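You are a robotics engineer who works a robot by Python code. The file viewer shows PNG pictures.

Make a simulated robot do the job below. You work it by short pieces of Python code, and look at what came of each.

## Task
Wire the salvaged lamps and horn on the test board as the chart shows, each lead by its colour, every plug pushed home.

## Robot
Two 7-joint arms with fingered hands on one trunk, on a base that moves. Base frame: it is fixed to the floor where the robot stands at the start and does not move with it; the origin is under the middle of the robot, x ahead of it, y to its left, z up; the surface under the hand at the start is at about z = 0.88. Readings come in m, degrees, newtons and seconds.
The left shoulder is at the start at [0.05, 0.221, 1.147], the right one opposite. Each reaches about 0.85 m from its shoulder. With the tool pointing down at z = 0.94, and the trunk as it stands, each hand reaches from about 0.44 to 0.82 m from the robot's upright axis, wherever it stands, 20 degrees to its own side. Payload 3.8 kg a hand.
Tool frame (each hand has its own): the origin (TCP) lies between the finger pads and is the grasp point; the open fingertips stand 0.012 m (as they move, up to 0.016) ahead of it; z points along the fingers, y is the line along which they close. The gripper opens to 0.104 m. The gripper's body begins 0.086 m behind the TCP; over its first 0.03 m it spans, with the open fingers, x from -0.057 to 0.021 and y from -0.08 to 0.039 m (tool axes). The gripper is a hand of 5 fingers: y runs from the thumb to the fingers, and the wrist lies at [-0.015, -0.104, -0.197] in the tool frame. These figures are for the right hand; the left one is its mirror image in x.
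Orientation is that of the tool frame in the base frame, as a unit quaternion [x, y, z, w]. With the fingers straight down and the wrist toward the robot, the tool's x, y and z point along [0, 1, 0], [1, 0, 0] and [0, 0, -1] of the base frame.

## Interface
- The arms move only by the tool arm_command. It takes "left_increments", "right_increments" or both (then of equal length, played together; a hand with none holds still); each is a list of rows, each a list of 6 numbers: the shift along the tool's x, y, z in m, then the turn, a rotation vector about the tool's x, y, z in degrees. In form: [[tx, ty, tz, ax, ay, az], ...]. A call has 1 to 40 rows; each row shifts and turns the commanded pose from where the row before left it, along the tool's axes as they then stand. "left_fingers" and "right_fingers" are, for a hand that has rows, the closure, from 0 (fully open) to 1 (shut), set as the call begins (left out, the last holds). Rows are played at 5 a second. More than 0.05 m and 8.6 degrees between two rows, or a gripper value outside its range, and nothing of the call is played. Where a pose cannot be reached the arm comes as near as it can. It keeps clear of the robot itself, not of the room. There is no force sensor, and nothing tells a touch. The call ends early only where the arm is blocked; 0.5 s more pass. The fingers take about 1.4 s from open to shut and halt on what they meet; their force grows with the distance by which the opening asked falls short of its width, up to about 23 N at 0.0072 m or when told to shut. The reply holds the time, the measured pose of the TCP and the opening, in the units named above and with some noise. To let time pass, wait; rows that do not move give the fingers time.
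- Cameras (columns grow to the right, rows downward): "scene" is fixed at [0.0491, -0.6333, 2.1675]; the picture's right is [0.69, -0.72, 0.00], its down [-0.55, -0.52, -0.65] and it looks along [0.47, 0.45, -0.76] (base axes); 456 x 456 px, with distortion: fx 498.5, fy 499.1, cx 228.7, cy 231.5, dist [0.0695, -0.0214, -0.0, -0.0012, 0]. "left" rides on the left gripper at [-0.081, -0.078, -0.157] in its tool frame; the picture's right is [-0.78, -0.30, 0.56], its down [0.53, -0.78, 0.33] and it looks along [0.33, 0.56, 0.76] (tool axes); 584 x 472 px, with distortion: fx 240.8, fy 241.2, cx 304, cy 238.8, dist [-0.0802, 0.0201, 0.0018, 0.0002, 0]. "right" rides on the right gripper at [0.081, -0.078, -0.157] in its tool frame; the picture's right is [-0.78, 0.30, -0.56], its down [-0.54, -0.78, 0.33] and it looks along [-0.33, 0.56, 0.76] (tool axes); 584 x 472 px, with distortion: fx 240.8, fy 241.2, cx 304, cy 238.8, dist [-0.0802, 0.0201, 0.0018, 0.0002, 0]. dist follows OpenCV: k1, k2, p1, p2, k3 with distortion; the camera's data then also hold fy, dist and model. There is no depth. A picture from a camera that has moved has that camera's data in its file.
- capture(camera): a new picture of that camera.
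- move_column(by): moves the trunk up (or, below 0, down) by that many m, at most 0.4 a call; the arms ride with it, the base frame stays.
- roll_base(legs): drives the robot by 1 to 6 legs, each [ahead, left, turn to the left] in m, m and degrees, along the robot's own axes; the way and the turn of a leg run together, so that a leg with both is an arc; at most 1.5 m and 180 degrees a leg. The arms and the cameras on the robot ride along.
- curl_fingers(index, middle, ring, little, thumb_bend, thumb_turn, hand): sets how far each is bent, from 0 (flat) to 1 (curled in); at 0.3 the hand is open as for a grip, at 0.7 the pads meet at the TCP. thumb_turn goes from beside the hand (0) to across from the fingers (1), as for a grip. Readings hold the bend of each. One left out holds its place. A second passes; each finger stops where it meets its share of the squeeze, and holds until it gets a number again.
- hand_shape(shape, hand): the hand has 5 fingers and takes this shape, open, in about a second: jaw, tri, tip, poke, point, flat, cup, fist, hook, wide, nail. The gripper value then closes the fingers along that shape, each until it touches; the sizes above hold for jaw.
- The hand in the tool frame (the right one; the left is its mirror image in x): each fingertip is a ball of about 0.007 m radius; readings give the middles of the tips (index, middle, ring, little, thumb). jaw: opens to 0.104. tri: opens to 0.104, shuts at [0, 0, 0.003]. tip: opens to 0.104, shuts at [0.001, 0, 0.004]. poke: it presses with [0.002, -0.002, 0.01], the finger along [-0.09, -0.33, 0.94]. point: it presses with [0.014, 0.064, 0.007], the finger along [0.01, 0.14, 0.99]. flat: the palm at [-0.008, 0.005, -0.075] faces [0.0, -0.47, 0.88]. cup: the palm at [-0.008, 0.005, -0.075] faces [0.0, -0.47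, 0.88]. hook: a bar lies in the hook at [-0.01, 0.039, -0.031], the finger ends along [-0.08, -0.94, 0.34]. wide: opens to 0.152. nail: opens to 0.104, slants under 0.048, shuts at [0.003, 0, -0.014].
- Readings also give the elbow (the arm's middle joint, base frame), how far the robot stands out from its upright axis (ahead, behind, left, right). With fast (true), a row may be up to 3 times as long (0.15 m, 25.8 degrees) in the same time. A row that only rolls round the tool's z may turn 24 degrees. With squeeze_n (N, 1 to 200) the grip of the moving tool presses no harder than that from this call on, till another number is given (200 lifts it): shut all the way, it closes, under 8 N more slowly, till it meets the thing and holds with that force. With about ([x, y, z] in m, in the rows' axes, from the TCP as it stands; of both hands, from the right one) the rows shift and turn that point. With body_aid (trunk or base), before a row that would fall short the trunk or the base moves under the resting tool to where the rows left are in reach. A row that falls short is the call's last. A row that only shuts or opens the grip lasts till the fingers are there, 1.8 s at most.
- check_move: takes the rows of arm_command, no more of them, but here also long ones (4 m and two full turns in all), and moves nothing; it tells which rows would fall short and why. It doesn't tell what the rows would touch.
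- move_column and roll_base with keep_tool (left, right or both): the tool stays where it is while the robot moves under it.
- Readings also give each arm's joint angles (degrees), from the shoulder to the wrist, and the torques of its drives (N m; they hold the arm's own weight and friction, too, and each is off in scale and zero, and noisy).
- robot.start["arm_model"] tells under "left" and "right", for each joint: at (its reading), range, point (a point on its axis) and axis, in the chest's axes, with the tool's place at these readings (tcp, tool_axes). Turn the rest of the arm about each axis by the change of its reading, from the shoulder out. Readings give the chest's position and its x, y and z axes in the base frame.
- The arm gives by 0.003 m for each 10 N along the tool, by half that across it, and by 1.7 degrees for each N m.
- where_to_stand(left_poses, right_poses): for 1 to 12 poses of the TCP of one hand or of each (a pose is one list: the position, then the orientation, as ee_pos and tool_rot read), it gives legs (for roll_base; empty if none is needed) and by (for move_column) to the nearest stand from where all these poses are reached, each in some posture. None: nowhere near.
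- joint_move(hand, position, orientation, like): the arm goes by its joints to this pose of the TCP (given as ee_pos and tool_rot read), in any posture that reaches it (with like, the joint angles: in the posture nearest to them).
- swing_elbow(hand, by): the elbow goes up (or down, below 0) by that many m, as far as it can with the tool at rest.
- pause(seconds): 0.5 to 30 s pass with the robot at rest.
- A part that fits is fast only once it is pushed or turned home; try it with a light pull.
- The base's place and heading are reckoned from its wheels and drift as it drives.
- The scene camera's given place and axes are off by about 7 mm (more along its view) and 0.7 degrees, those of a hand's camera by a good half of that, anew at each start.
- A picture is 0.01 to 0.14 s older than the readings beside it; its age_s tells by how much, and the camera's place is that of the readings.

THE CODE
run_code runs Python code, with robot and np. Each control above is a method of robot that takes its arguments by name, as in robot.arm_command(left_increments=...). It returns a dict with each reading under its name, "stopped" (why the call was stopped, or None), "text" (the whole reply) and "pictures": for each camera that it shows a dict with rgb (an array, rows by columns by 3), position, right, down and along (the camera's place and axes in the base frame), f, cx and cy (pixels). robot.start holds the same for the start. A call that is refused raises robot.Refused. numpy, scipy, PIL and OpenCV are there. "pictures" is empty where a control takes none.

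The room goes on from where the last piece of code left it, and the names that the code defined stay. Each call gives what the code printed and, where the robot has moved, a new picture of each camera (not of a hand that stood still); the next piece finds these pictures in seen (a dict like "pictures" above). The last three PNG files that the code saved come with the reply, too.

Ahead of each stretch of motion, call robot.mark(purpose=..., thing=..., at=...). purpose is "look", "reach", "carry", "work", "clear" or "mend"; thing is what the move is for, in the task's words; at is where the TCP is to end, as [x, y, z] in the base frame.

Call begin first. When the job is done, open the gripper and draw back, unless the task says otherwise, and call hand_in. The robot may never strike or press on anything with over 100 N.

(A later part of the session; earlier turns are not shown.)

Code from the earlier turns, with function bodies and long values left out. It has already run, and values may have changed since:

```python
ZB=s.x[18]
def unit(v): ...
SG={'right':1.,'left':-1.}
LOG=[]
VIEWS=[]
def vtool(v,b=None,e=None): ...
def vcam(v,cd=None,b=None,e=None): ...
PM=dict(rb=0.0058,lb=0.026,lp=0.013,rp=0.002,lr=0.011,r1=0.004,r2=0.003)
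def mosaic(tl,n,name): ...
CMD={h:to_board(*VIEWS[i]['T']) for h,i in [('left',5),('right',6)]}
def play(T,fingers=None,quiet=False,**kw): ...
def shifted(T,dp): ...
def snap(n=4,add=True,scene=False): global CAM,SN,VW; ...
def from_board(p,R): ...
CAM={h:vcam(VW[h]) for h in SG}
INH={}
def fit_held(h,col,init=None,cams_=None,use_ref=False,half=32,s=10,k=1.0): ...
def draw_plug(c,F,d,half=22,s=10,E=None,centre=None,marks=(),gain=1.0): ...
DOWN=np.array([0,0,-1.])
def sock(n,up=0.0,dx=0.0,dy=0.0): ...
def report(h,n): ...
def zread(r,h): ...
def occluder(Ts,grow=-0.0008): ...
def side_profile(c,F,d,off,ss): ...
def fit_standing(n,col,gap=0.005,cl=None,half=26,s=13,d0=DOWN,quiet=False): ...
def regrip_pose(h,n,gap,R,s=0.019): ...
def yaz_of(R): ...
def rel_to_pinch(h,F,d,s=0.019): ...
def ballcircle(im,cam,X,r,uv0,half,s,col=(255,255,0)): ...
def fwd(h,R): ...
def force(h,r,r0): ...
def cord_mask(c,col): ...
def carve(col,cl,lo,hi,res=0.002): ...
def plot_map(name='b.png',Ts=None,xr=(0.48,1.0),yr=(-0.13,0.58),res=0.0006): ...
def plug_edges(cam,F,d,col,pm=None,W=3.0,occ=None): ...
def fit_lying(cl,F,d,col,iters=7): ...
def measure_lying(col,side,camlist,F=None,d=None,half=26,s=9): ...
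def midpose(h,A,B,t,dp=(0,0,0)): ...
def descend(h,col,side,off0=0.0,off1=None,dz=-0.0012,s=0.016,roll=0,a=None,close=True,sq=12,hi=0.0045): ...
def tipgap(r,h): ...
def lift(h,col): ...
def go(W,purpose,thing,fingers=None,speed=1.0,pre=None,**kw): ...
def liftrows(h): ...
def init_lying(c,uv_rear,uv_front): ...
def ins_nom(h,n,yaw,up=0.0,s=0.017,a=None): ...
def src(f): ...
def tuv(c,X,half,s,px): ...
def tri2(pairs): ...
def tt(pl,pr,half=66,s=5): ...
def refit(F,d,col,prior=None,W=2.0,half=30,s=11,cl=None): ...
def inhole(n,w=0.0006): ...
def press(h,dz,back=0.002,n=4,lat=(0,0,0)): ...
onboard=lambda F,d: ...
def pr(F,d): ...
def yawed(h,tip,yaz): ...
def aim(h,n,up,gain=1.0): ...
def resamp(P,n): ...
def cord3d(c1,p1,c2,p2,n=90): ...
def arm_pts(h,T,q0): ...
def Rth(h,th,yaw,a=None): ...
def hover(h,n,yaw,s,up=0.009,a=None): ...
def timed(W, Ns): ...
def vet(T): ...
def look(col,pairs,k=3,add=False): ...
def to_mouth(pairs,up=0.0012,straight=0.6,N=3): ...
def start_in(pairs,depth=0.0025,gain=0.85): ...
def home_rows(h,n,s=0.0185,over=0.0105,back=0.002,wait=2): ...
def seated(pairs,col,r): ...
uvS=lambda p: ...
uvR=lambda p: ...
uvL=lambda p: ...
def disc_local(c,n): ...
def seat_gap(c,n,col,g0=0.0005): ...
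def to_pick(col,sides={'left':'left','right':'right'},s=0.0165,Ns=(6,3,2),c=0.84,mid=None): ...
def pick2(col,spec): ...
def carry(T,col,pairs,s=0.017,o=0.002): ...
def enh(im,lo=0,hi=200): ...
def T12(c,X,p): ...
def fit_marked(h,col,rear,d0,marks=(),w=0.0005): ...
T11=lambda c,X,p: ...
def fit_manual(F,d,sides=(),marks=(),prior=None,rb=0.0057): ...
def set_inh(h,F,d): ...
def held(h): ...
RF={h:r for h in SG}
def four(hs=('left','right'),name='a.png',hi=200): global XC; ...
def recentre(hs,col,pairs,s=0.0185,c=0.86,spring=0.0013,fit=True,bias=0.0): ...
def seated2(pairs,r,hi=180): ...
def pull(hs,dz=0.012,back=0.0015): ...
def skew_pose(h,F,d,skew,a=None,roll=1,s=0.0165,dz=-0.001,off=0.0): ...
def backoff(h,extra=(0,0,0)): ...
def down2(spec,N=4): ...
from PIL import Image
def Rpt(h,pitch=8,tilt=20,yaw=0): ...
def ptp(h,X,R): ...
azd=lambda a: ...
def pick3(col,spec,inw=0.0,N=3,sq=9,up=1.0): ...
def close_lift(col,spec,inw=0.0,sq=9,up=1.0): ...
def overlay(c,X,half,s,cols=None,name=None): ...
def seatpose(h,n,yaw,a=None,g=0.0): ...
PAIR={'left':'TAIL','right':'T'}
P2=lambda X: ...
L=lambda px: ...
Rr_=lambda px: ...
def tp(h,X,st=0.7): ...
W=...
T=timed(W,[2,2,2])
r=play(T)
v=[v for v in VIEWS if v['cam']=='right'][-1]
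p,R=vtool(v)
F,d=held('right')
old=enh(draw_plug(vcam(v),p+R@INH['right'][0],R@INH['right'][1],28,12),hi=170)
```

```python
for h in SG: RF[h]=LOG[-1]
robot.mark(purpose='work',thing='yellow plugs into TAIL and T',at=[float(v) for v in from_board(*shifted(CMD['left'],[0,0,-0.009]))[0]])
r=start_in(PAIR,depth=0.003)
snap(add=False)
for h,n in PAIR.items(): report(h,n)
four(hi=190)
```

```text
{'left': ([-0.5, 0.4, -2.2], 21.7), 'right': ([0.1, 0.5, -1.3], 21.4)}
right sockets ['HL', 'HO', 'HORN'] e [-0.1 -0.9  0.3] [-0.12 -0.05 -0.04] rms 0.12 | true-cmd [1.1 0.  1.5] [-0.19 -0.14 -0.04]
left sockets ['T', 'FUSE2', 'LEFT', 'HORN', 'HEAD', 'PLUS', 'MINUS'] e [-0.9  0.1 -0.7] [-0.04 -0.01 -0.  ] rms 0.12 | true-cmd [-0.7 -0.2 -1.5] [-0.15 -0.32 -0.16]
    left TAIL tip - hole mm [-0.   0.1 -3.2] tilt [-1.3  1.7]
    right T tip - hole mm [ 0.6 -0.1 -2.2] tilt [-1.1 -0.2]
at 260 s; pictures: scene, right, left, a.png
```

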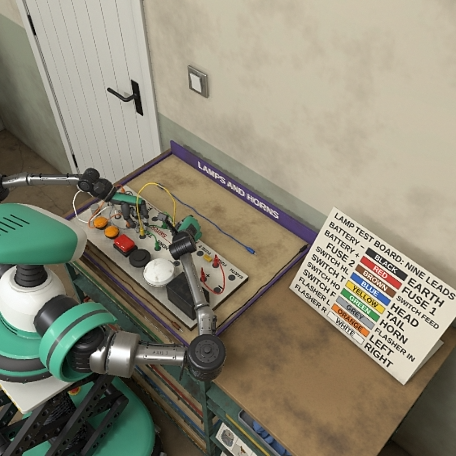

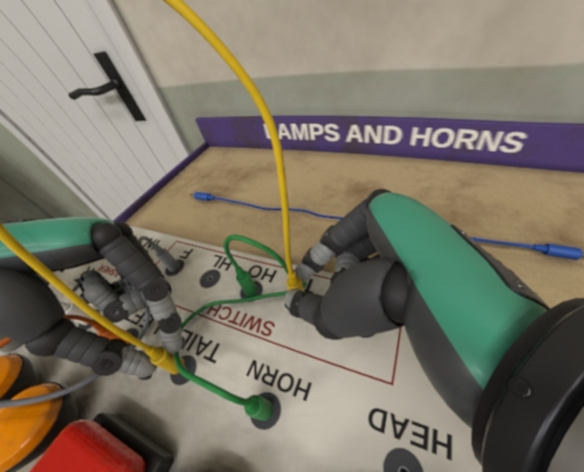

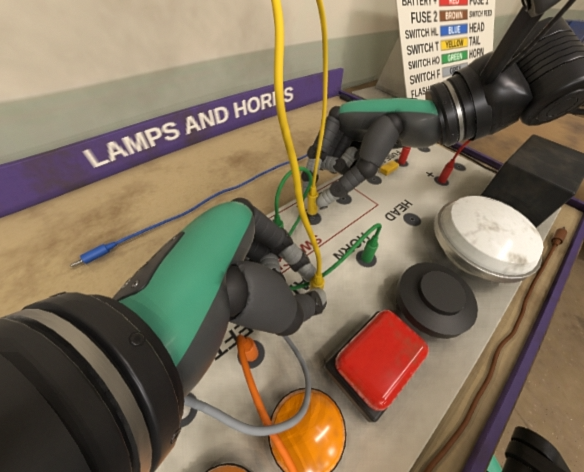

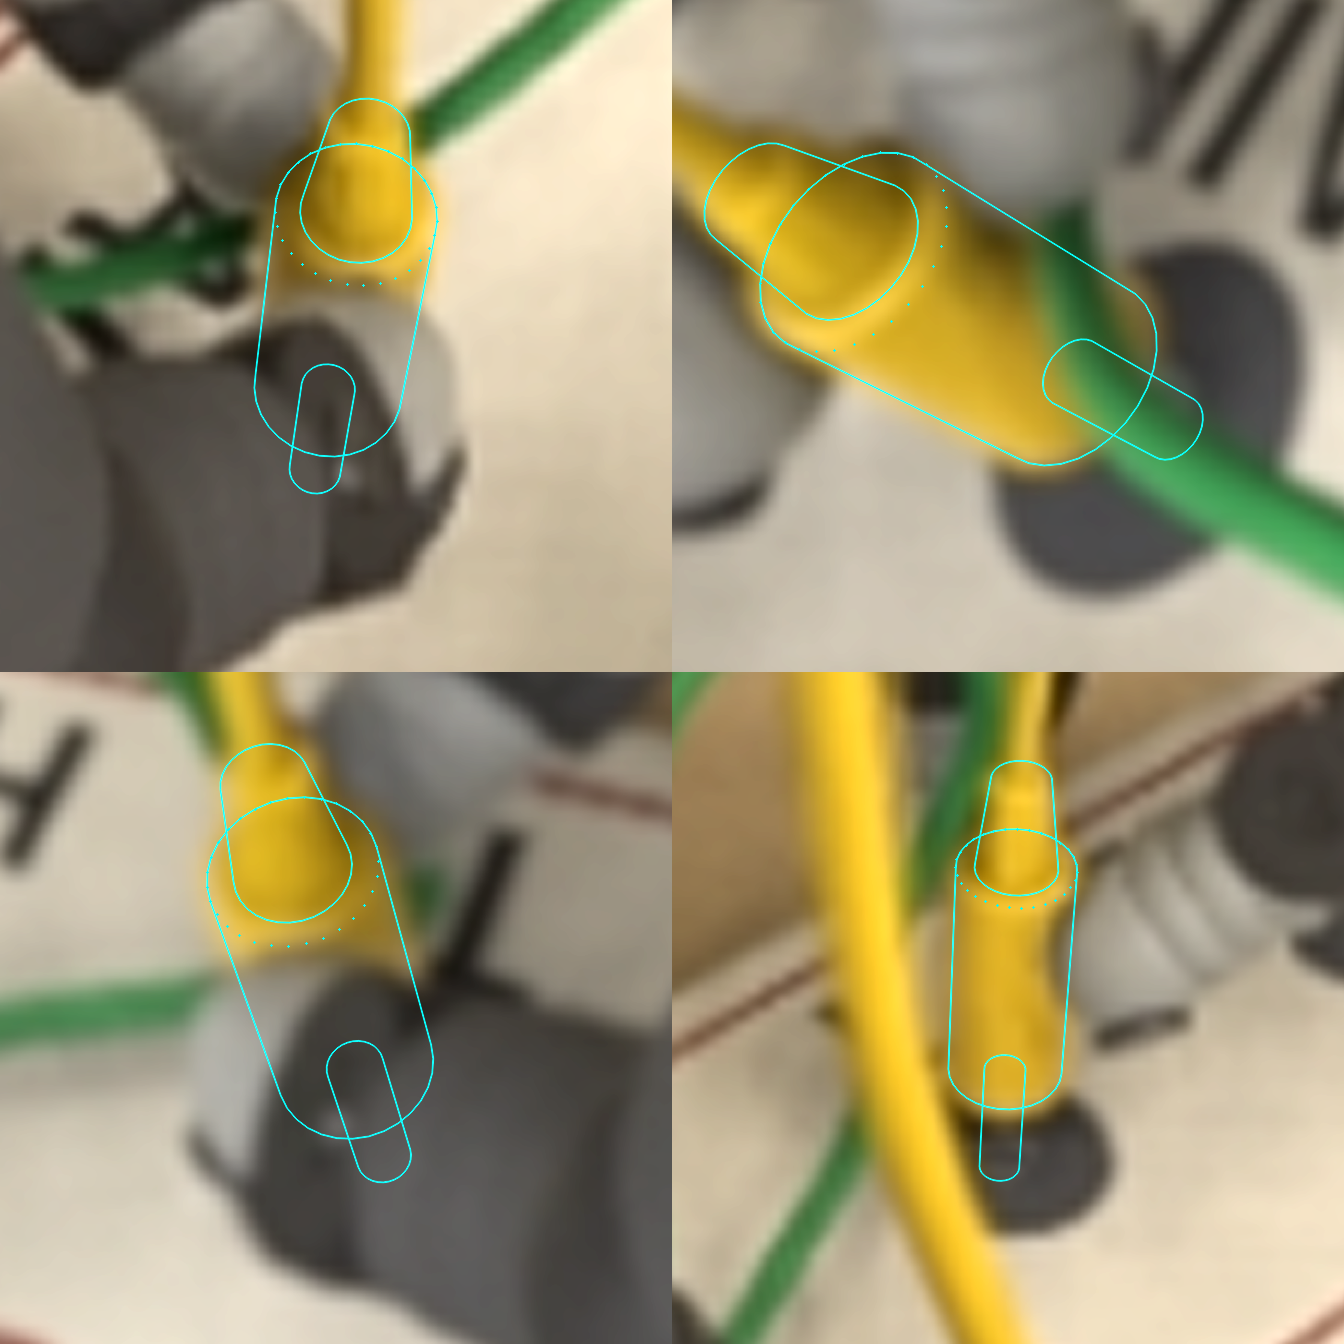

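```python
tl=[]
for h,n in PAIR.items():
    tl+=fit_held(h,'yellow',use_ref=True,k=3,half=30,s=11); report(h,n); rel_to_pinch(h,*held(h),0.0185)
mosaic(tl,2,'a.png'); print(LOG[-1]['right_fingertips'][0],LOG[-1]['right_fingertips'][4])
```

```text
left yellow tip [0.6358 0.3106 0.9094] tilt xy deg [-1.8  0.8] | in hand: s 19.3 y 1.2 n -3.6 piv -3.5 yaw -4.2 | n [28, 47] sd [0.1 0.3 0.2 0.6 0.4] rms 0.57
    left TAIL tip - hole mm [-0.2 -0.7 -2.7] tilt [-1.8  0.8]
   plug rel. to pads mm: along 2.6 y -0.3 outward 4.8
right yellow tip [0.7169 0.2393 0.9088] tilt xy deg [-1.5 -3.5] | in hand: s 21.8 y 0.9 n 2.5 piv -3.0 yaw -5.0 | n [28, 41] sd [0.3 0.3 0.3 0.7 0.8] rms 0.39
    right T tip - hole mm [ 0.8 -2.2 -3.2] tilt [-1.5 -3.5]
   plug rel. to pads mm: along 4.4 y -0.0 outward 4.2
[0.0009, 0.0097, 0.0061] [-0.0002, -0.0113, 0.0023]
at 260 s; pictures: a.png
```

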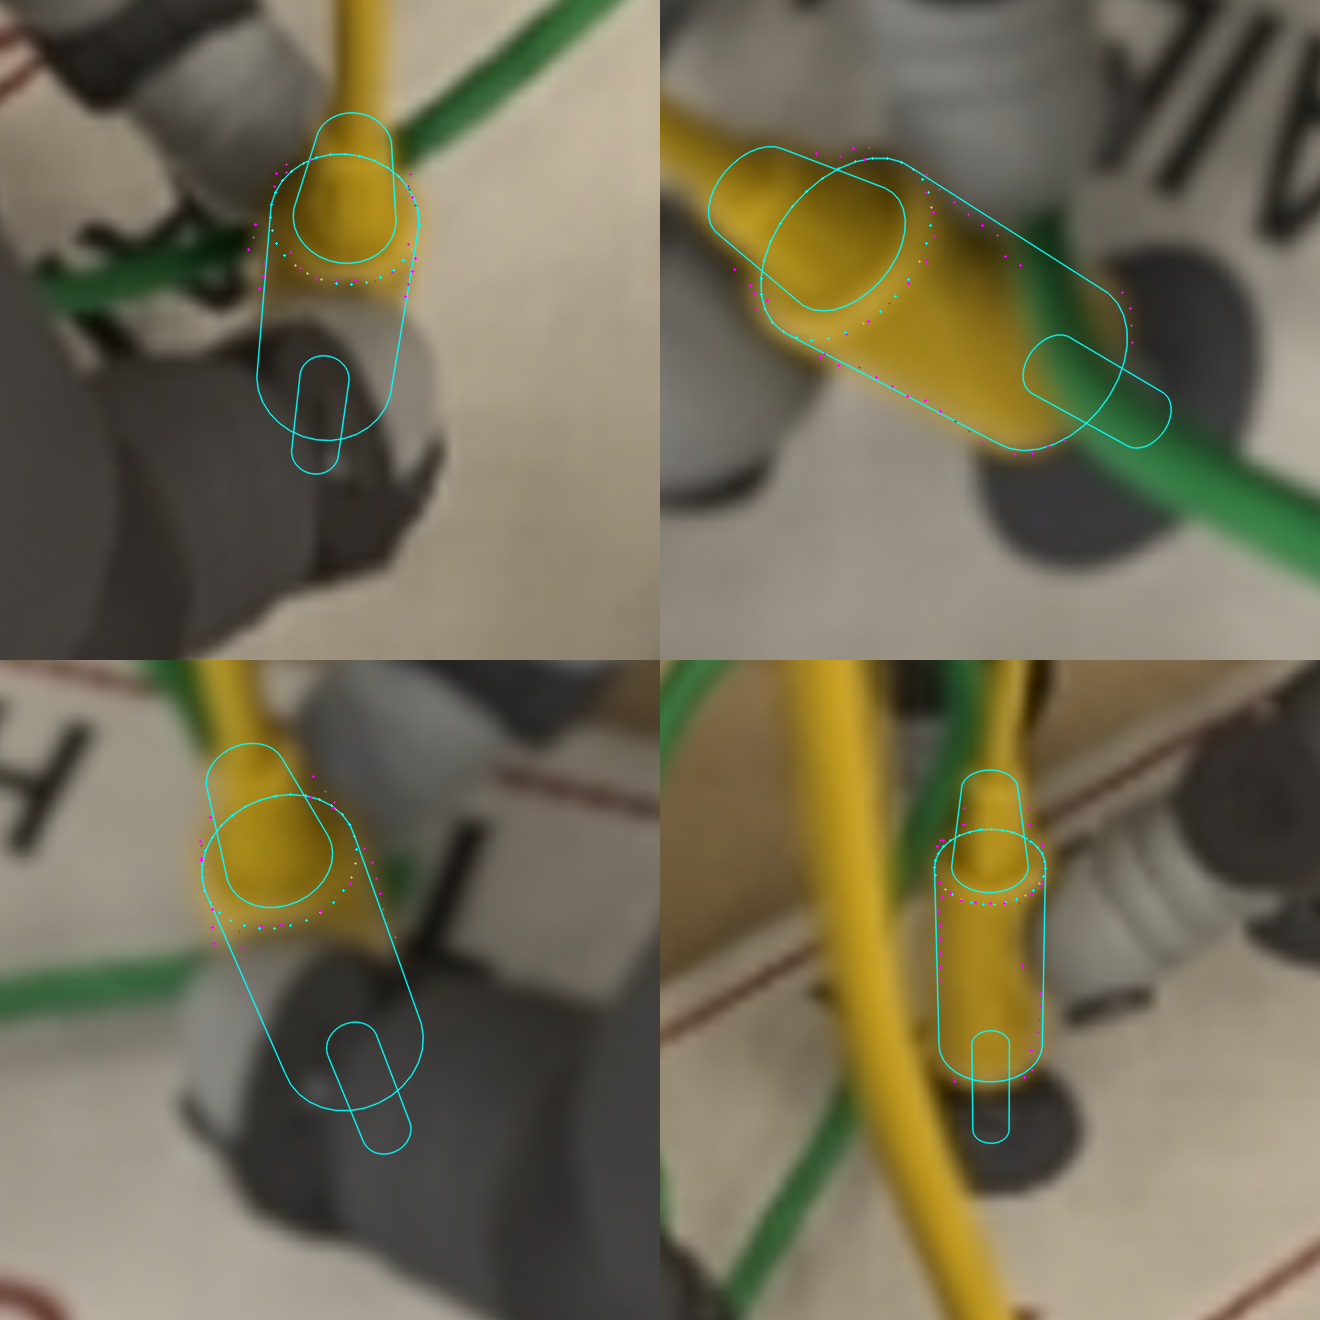

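```python
r=play({'left':[CMD['left']]+press('left',0.005,back=-0.0005),'right':[CMD['right']]+press('right',0.0052,back=0.0004,lat=(-0.0005,0,0))},quiet=True)
for h in SG: print(h,force(h,r,RF[h])[0],tipgap(r,h))
E=look('yellow',PAIR)
```

```text
right [ 0.1  0.5 -2.8] 21.3
left [-1.7  0.7 -4.4] 20.9
right sockets ['F', 'HL', 'HORN'] e [-0.4 -0.1  0.2] [-0.08  0.04 -0.04] rms 0.11 | true-cmd [ 0.1 -1.1  1.9] [-0.09 -0.13 -0.01]
left sockets ['LEFT', 'HORN', 'HEAD', 'PLUS', 'MINUS'] e [-0.8 -0.6 -0.3] [ 0.02  0.01 -0.06] rms 0.1 | true-cmd [0.2 0.3 0.7] [-0.22 -0.32 -0.14]
left yellow tip [0.635  0.3143 0.9083] tilt xy deg [-3.7  7.7] | in hand: s 18.0 y 0.9 n -3.7 piv 2.2 yaw -8.7 | n [28, 51] sd [0.2 0.3 0.2 0.7 0.4] rms 0.62
    left TAIL tip - hole mm [-0.9  3.  -3.8] tilt [-3.7  7.7]
right yellow tip [0.715  0.2398 0.902 ] tilt xy deg [-3.5 -3.4] | in hand: s 23.9 y 1.6 n 4.4 piv -2.9 yaw -7.0 | n [26, 42] sd [0.4 0.3 0.4 1.  1.1] rms 0.47
    right T tip - hole mm [ -1.1  -1.7 -10.1] tilt [-3.5 -3.4]
at 262 s; pictures: scene, right, a.png
```

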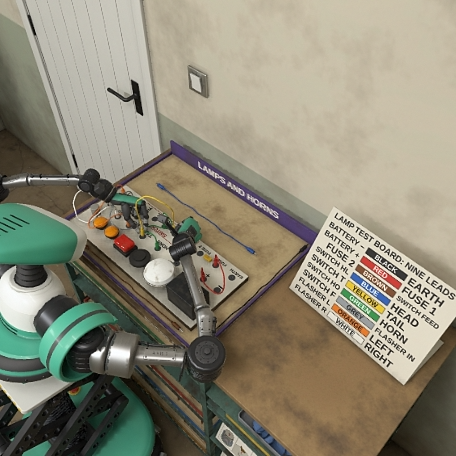

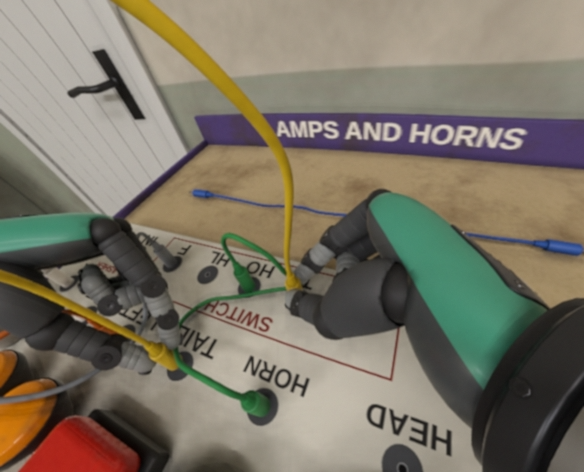

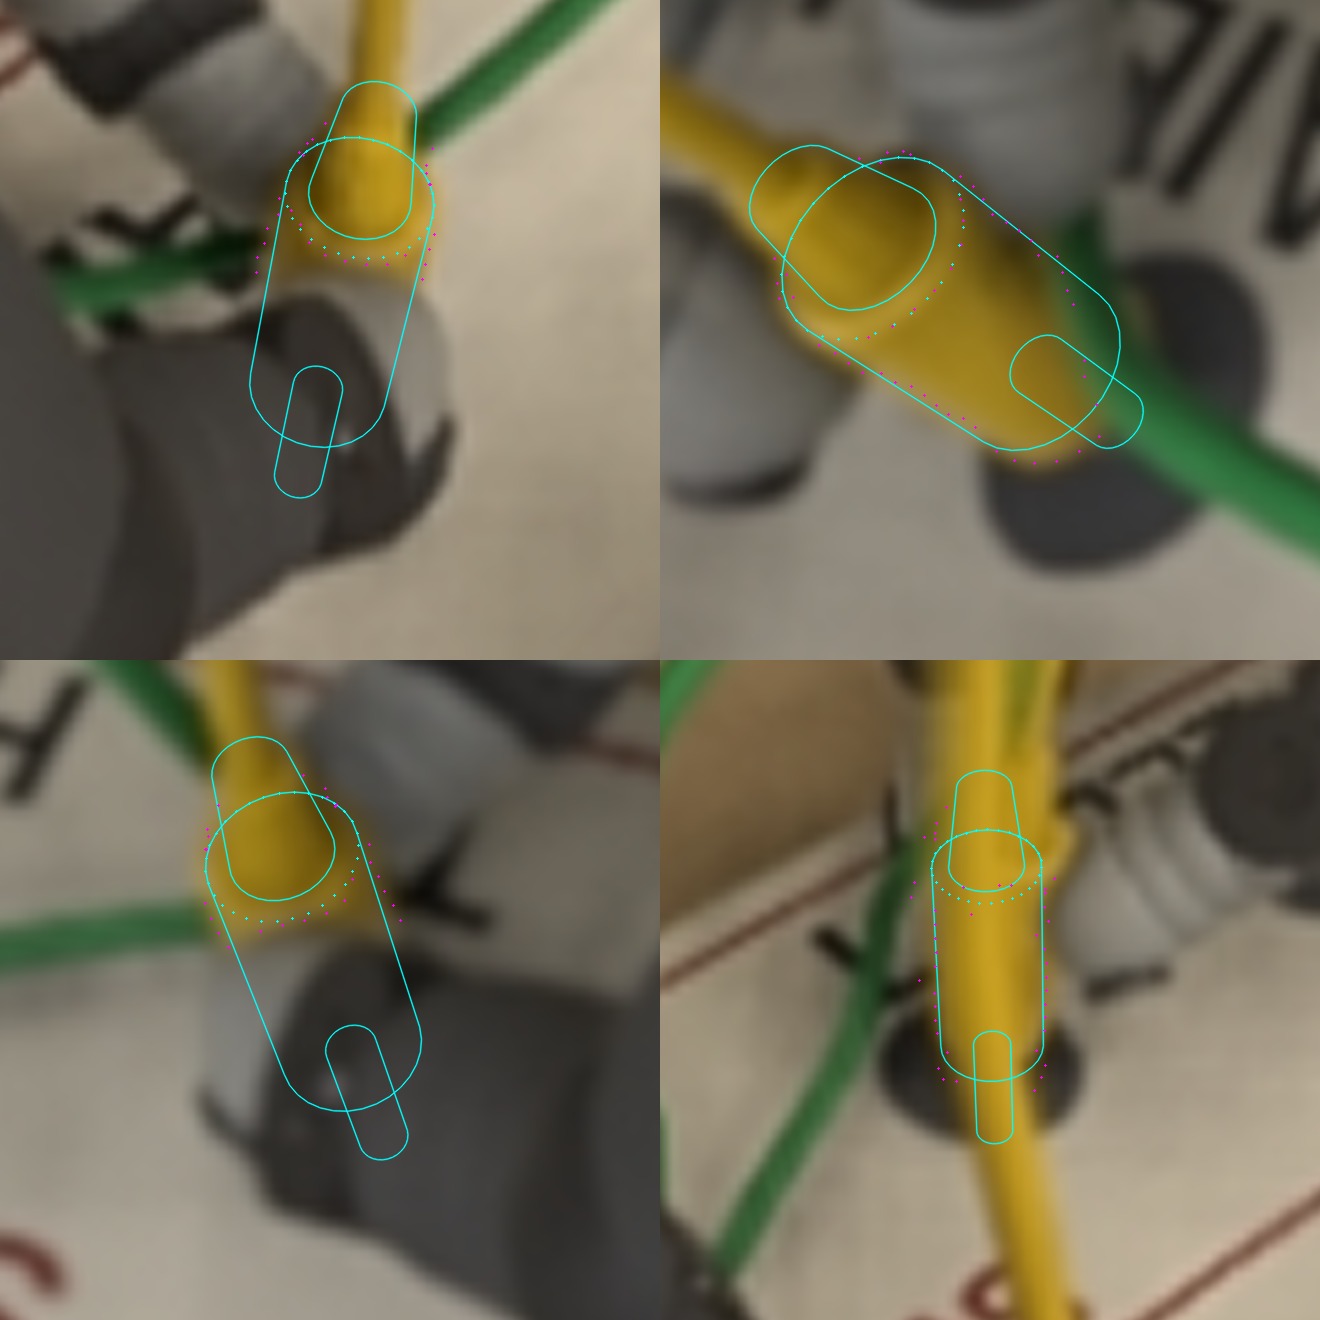

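```python
snap(add=False)
F,d,tl=refit(sock('TAIL',0.009),DOWN,'yellow',inhole('TAIL',0.0003)); print('gap',(F[2]-ZB)*1e3); rel_to_pinch('left',F,d,0.0185)
FL,dL=F,d
F,d,t2=refit(sock('T',0.006),DOWN,'yellow',inhole('T',0.0003)); print('gap',(F[2]-ZB)*1e3); rel_to_pinch('right',F,d,0.0185)
mosaic([enh(x,hi=190) for x in tl+t2],2,'a.png')
print([(r_['clock'],round(r_['left_ee_pos'][2],4),round(r_['right_ee_pos'][2],4)) for r_ in LOG[-4:]])
```

```text
right sockets ['F', 'HL', 'HO', 'HORN'] e [-0.4 -0.1  0.6] [-0.2  -0.01 -0.01] rms 0.1 | true-cmd [ 0.1 -1.1  2.3] [-0.21 -0.19  0.02]
left sockets ['LEFT', 'HORN', 'HEAD', 'PLUS', 'MINUS'] e [-0.8 -0.5 -0.3] [ 0.02  0.01 -0.06] rms 0.1 | true-cmd [0.1 0.3 0.7] [-0.22 -0.32 -0.14]
yellow face [0.6361 0.3109 0.9214] tip [0.6354 0.3117 0.908 ] tilt 4.9 az 130 [29, 46] [0.15 0.24 0.18 0.56 0.43] 0.45
gap 9.334175112047816
   plug rel. to pads mm: along 1.1 y -0.3 outward 5.4
yellow face [0.7161 0.2411 0.9187] tip [0.7163 0.2413 0.9052] tilt 1.3 az 37 [47, 27] [0.16 0.18 0.24 0.52 0.52] 0.34
gap 6.6529654029025
   plug rel. to pads mm: along 3.9 y -0.4 outward 5.0
[(255.7, 0.9979, 0.9874), (257.8, 0.9498, 0.9519), (259.6, 0.9473, 0.9469), (261.2, 0.9435, 0.9425)]
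at 262 s; pictures: a.png
```

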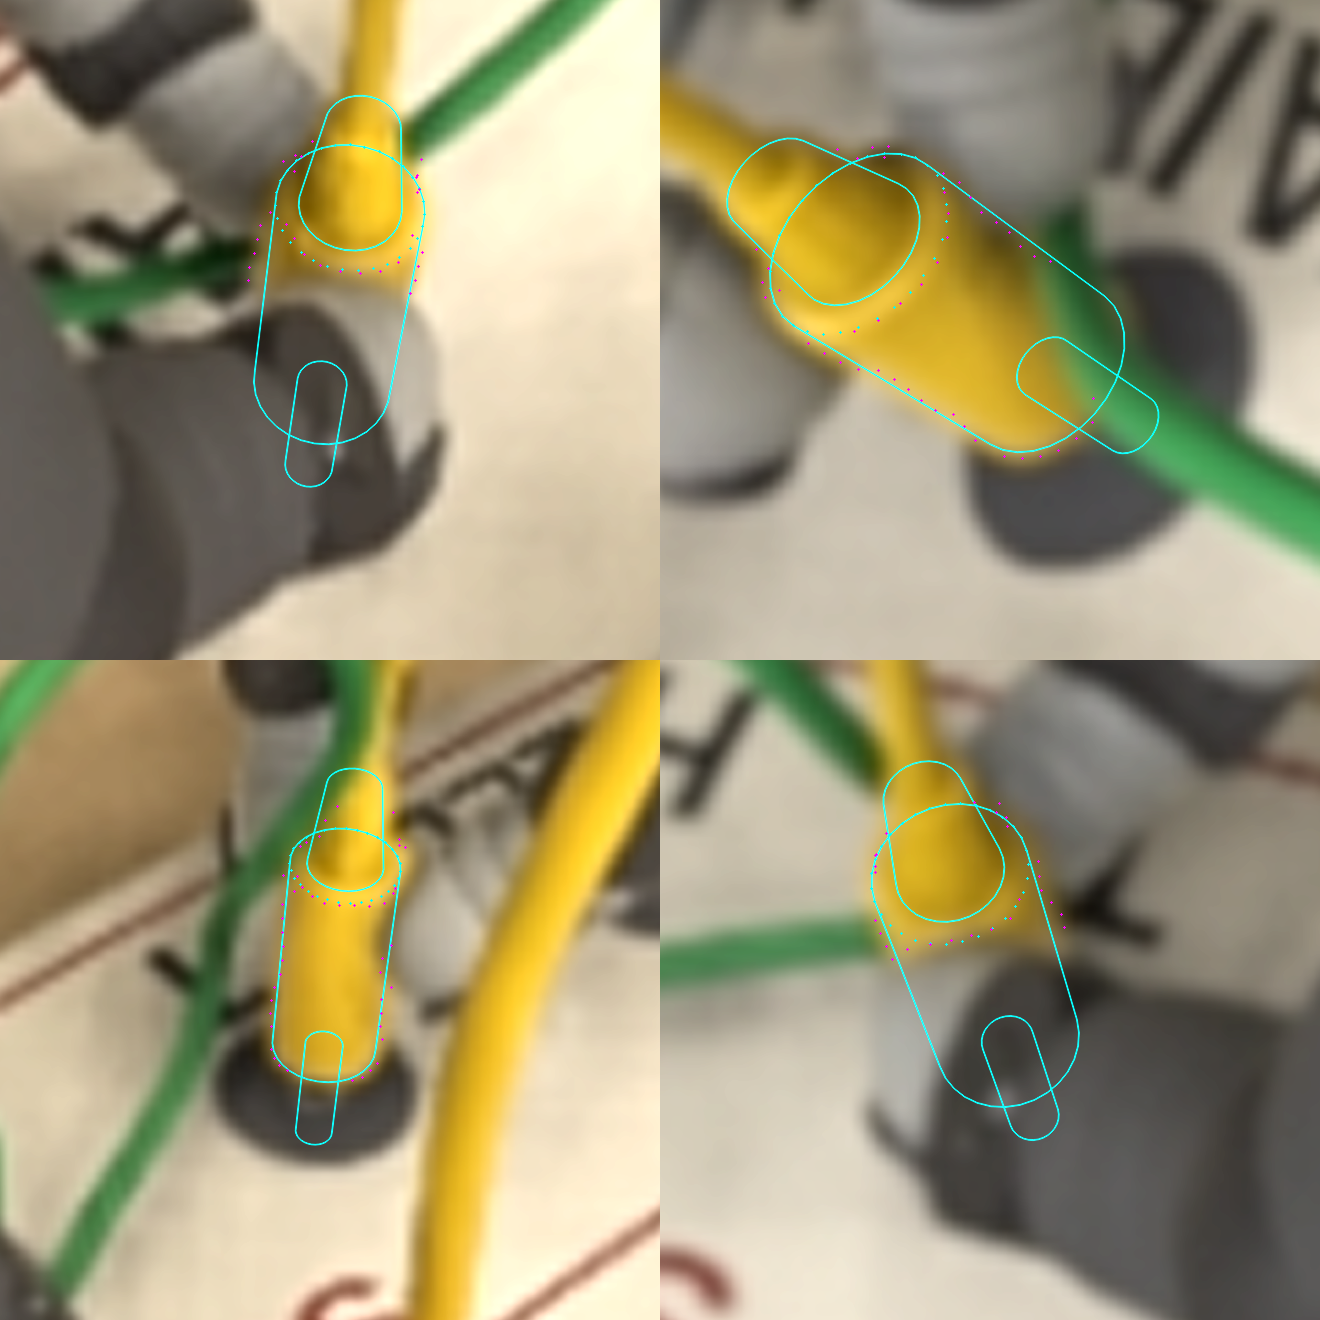

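```python
r=play({'left':[CMD['left']]+press('left',0.0036,back=0.0,n=3,lat=(-0.0014,0.0010,0))},quiet=True)
print(force('left',r,RF['left'])[0],tipgap(r,'left'))
snap(add=False)
FL,dL,tl=refit(sock('TAIL',0.007),DOWN,'yellow',inhole('TAIL',0.0003)); print('gap',(FL[2]-ZB)*1e3); rel_to_pinch('left',FL,dL,0.0185)
mosaic([enh(x,hi=190) for x in tl],2,'a.png')
```

```text
[-2.3  0.8 -5.5] 19.1
right sockets ['F', 'HL', 'HO', 'HORN'] e [-0.4 -0.1  0.6] [-0.21 -0.   -0.01] rms 0.08 | true-cmd [ 0.1 -1.2  2.2] [-0.22 -0.17  0.01]
left sockets ['HORN', 'PLUS', 'MINUS'] e [ 0.2 -0.7  0.1] [0.   0.   0.08] rms 0.11 | true-cmd [-0.1  0.2  1.5] [-0.2  -0.35 -0.04]
yellow face [0.6352 0.3112 0.9182] tip [0.6347 0.3118 0.9047] tilt 3.1 az 128 [29, 47] [0.12 0.21 0.18 0.49 0.37] 0.44
gap 6.0799284909643925
   plug rel. to pads mm: along 1.6 y -0.0 outward 5.4
at 263 s; pictures: scene, left, a.png
```

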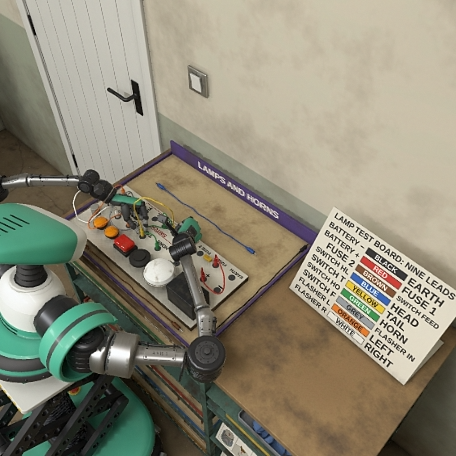

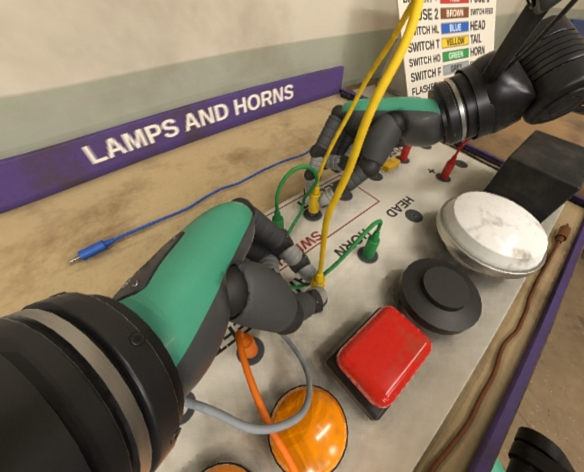

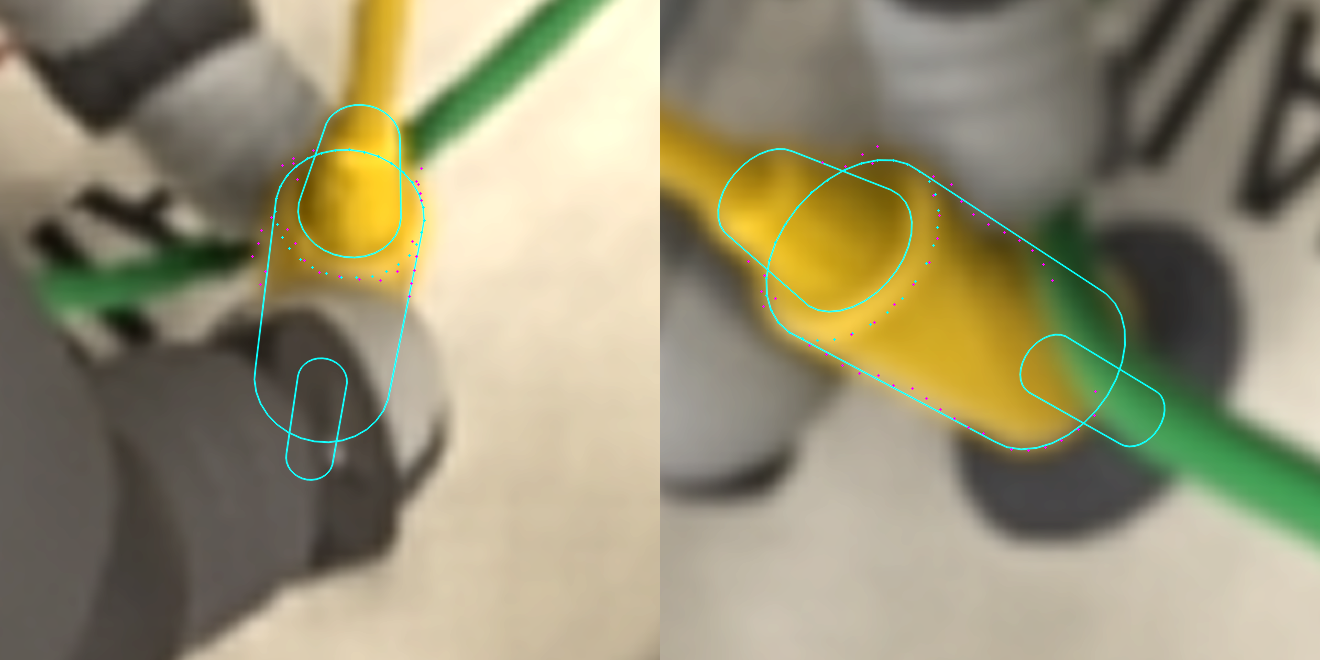

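```python
ST={'left':(sock('TAIL',0.0063),DOWN),'right':(sock('T',0.0067),DOWN)}
r=recentre(['left','right'],'yellow',PAIR,c=0.87,fit=True)
```

```text
right sockets ['HL', 'HORN'] e [ 0.7 -0.3  0.5] [ 0.    0.   -0.17] rms 0.02 | true-cmd [0.7 0.6 1.2] [-0.02 -0.13 -0.11]
left sockets ['HORN', 'HEAD', 'PLUS', 'MINUS'] e [ 0.7 -0.  -0.2] [-0.05 -0.    0.05] rms 0.08 | true-cmd [-0.3 -0.8 -1.9] [-0.19 -0.17 -0.2 ]
yellow face [0.6358 0.3111 0.9186] tip [0.6361 0.3112 0.9051] tilt 1.5 az 32 [38, 42] [0.1  0.15 0.19 0.4  0.31] 0.35
   gap 6.5 tips 27.5
   plug rel. to pads mm: along -2.3 y -0.4 outward -0.4
yellow face [0.7164 0.2404 0.9183] tip [0.7165 0.2406 0.9048] tilt 1.2 az 62 [39, 32] [0.19 0.16 0.25 0.45 0.57] 0.41
   gap 6.3 tips 29.4
   plug rel. to pads mm: along 0.8 y -0.7 outward -3.2
at 265 s; pictures: scene, right, left, a.png
```

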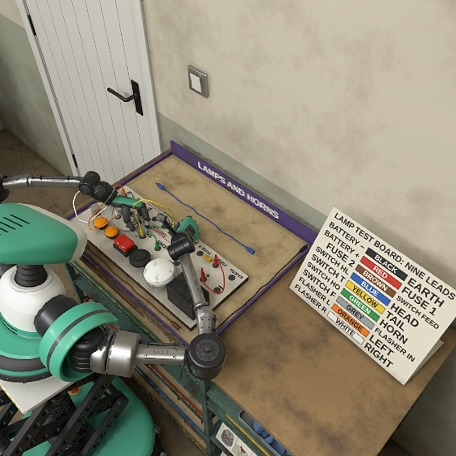

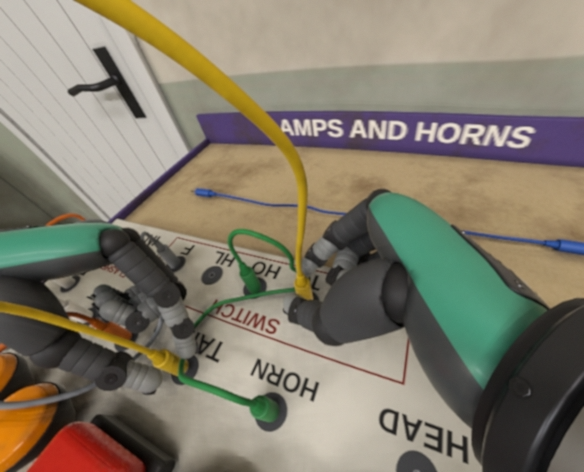

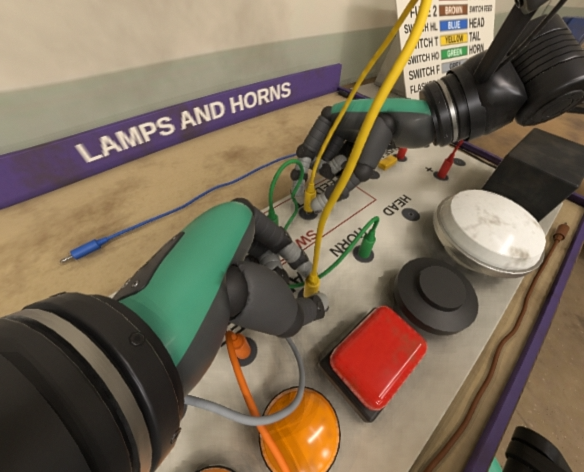

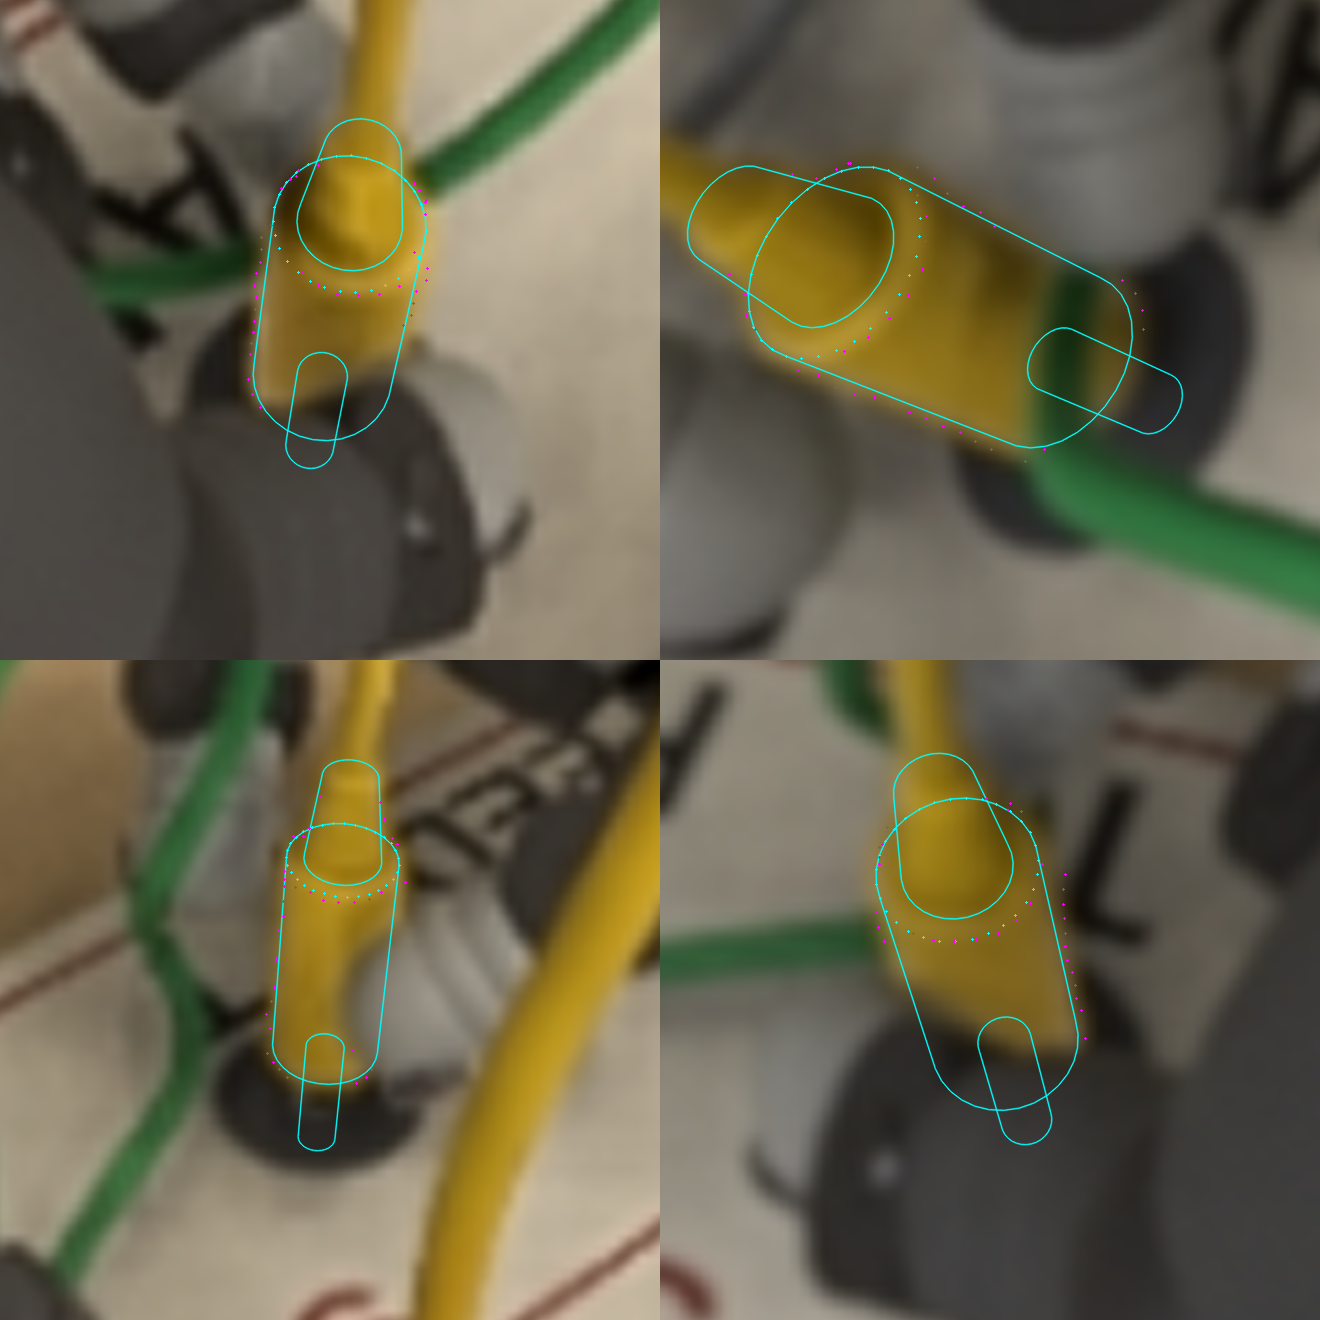

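```python
def nudge(D,pairs,col,fit=False):
    T={h:[CMD[h],shifted(CMD[h],np.array(x)*0.7),shifted(CMD[h],np.array(x))] for h,x in D.items()}
    r=play(T,quiet=True); snap(add=False)
    for h in D: RF[h]=r; rel_to_pinch(h,*ST[h],0.0185)
    return r
r=nudge({'right':-fwd('right',CMD['right'][1])*0.0038,'left':-fwd('left',CMD['left'][1])*0.0010+[0,0,0.0015]},PAIR,'yellow')
```

```text
right sockets ['HL', 'HORN'] e [ 0.2 -0.8 -0. ] [-0.02  0.   -0.11] rms 0.01 | true-cmd [0.1 0.1 1.2] [-0.07 -0.01 -0.06]
left sockets ['HORN', 'PLUS', 'MINUS'] e [-0.2 -0.1 -0.1] [-0.03  0.01  0.04] rms 0.06 | true-cmd [ 0.7 -0.4 -1.9] [-0.15 -0.26 -0.18]
   plug rel. to pads mm: along 0.8 y -0.1 outward 1.0
   plug rel. to pads mm: along -0.9 y -1.2 outward 1.4
at 265 s; pictures: scene, right
```

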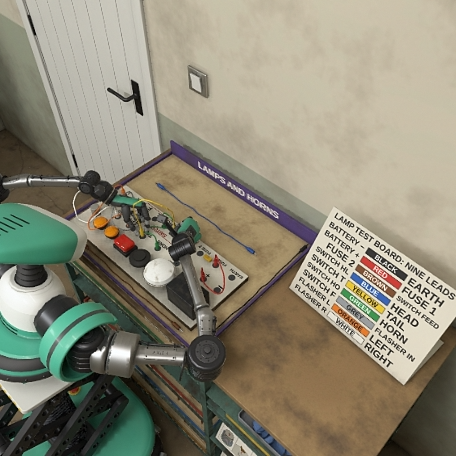

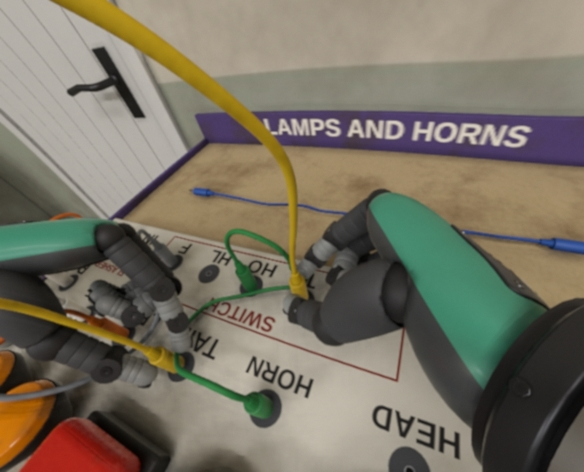

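```python
T={h:[CMD[h]]+home_rows(h,n,back=0.0012) for h,n in PAIR.items()}
robot.mark(purpose='work',thing='yellow plugs home in TAIL and T',at=[float(v) for v in from_board(*T['left'][-1])[0]])
r=play(T,{h:1.0 for h in SG},squeeze_n=20)
seated2(PAIR,r)
```

```text
t 268.2 stopped None chest [0.2047, 0.2453, 1.0643]
right pos [0.7162 0.2368 0.9298] err mm [-1.  -0.2  8. ] deg 0.97 open 0.002 q [90, 55, -76, 118, -119, 40, -97] elbow [0.43, -0.2, 1.01] tips [0.0018, 0.0101, 0.005] [0.0005, -0.0103, 0.0029]
left pos [0.6381 0.314  0.9317] err mm [ 0.8 -1.6  8.2] deg 0.98 open 0.0 q [96, 69, -78, 124, 98, -42, 40] elbow [0.38, 0.73, 1.04] tips [-0.0011, 0.0091, 0.0047] [0.0006, -0.0109, 0.0038]
right sockets ['F', 'HL', 'HORN'] e [ 0.2 -0.5  0.9] [-0.02  0.03 -0.13] rms 0.09 | true-cmd [-1.  -0.9  8.7] [ 0.48 -0.8  -0.05]
left sockets ['HORN', 'PLUS', 'MINUS'] e [-0.2  0.5 -0. ] [-0.05 -0.    0.01] rms 0.05 | true-cmd [ 0.1 -1.2  7.3] [-0.68 -0.79 -0.03]
   TAIL tips 20.1 force [ -3.3   3.4 -16.3]
   plug rel. to pads mm: along -2.1 y 0.4 outward 1.6
   T tips 20.5 force [ -0.    0.9 -14.6]
   plug rel. to pads mm: along -2.1 y 1.2 outward 3.2
at 268 s; pictures: scene, right, left, a.png
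```

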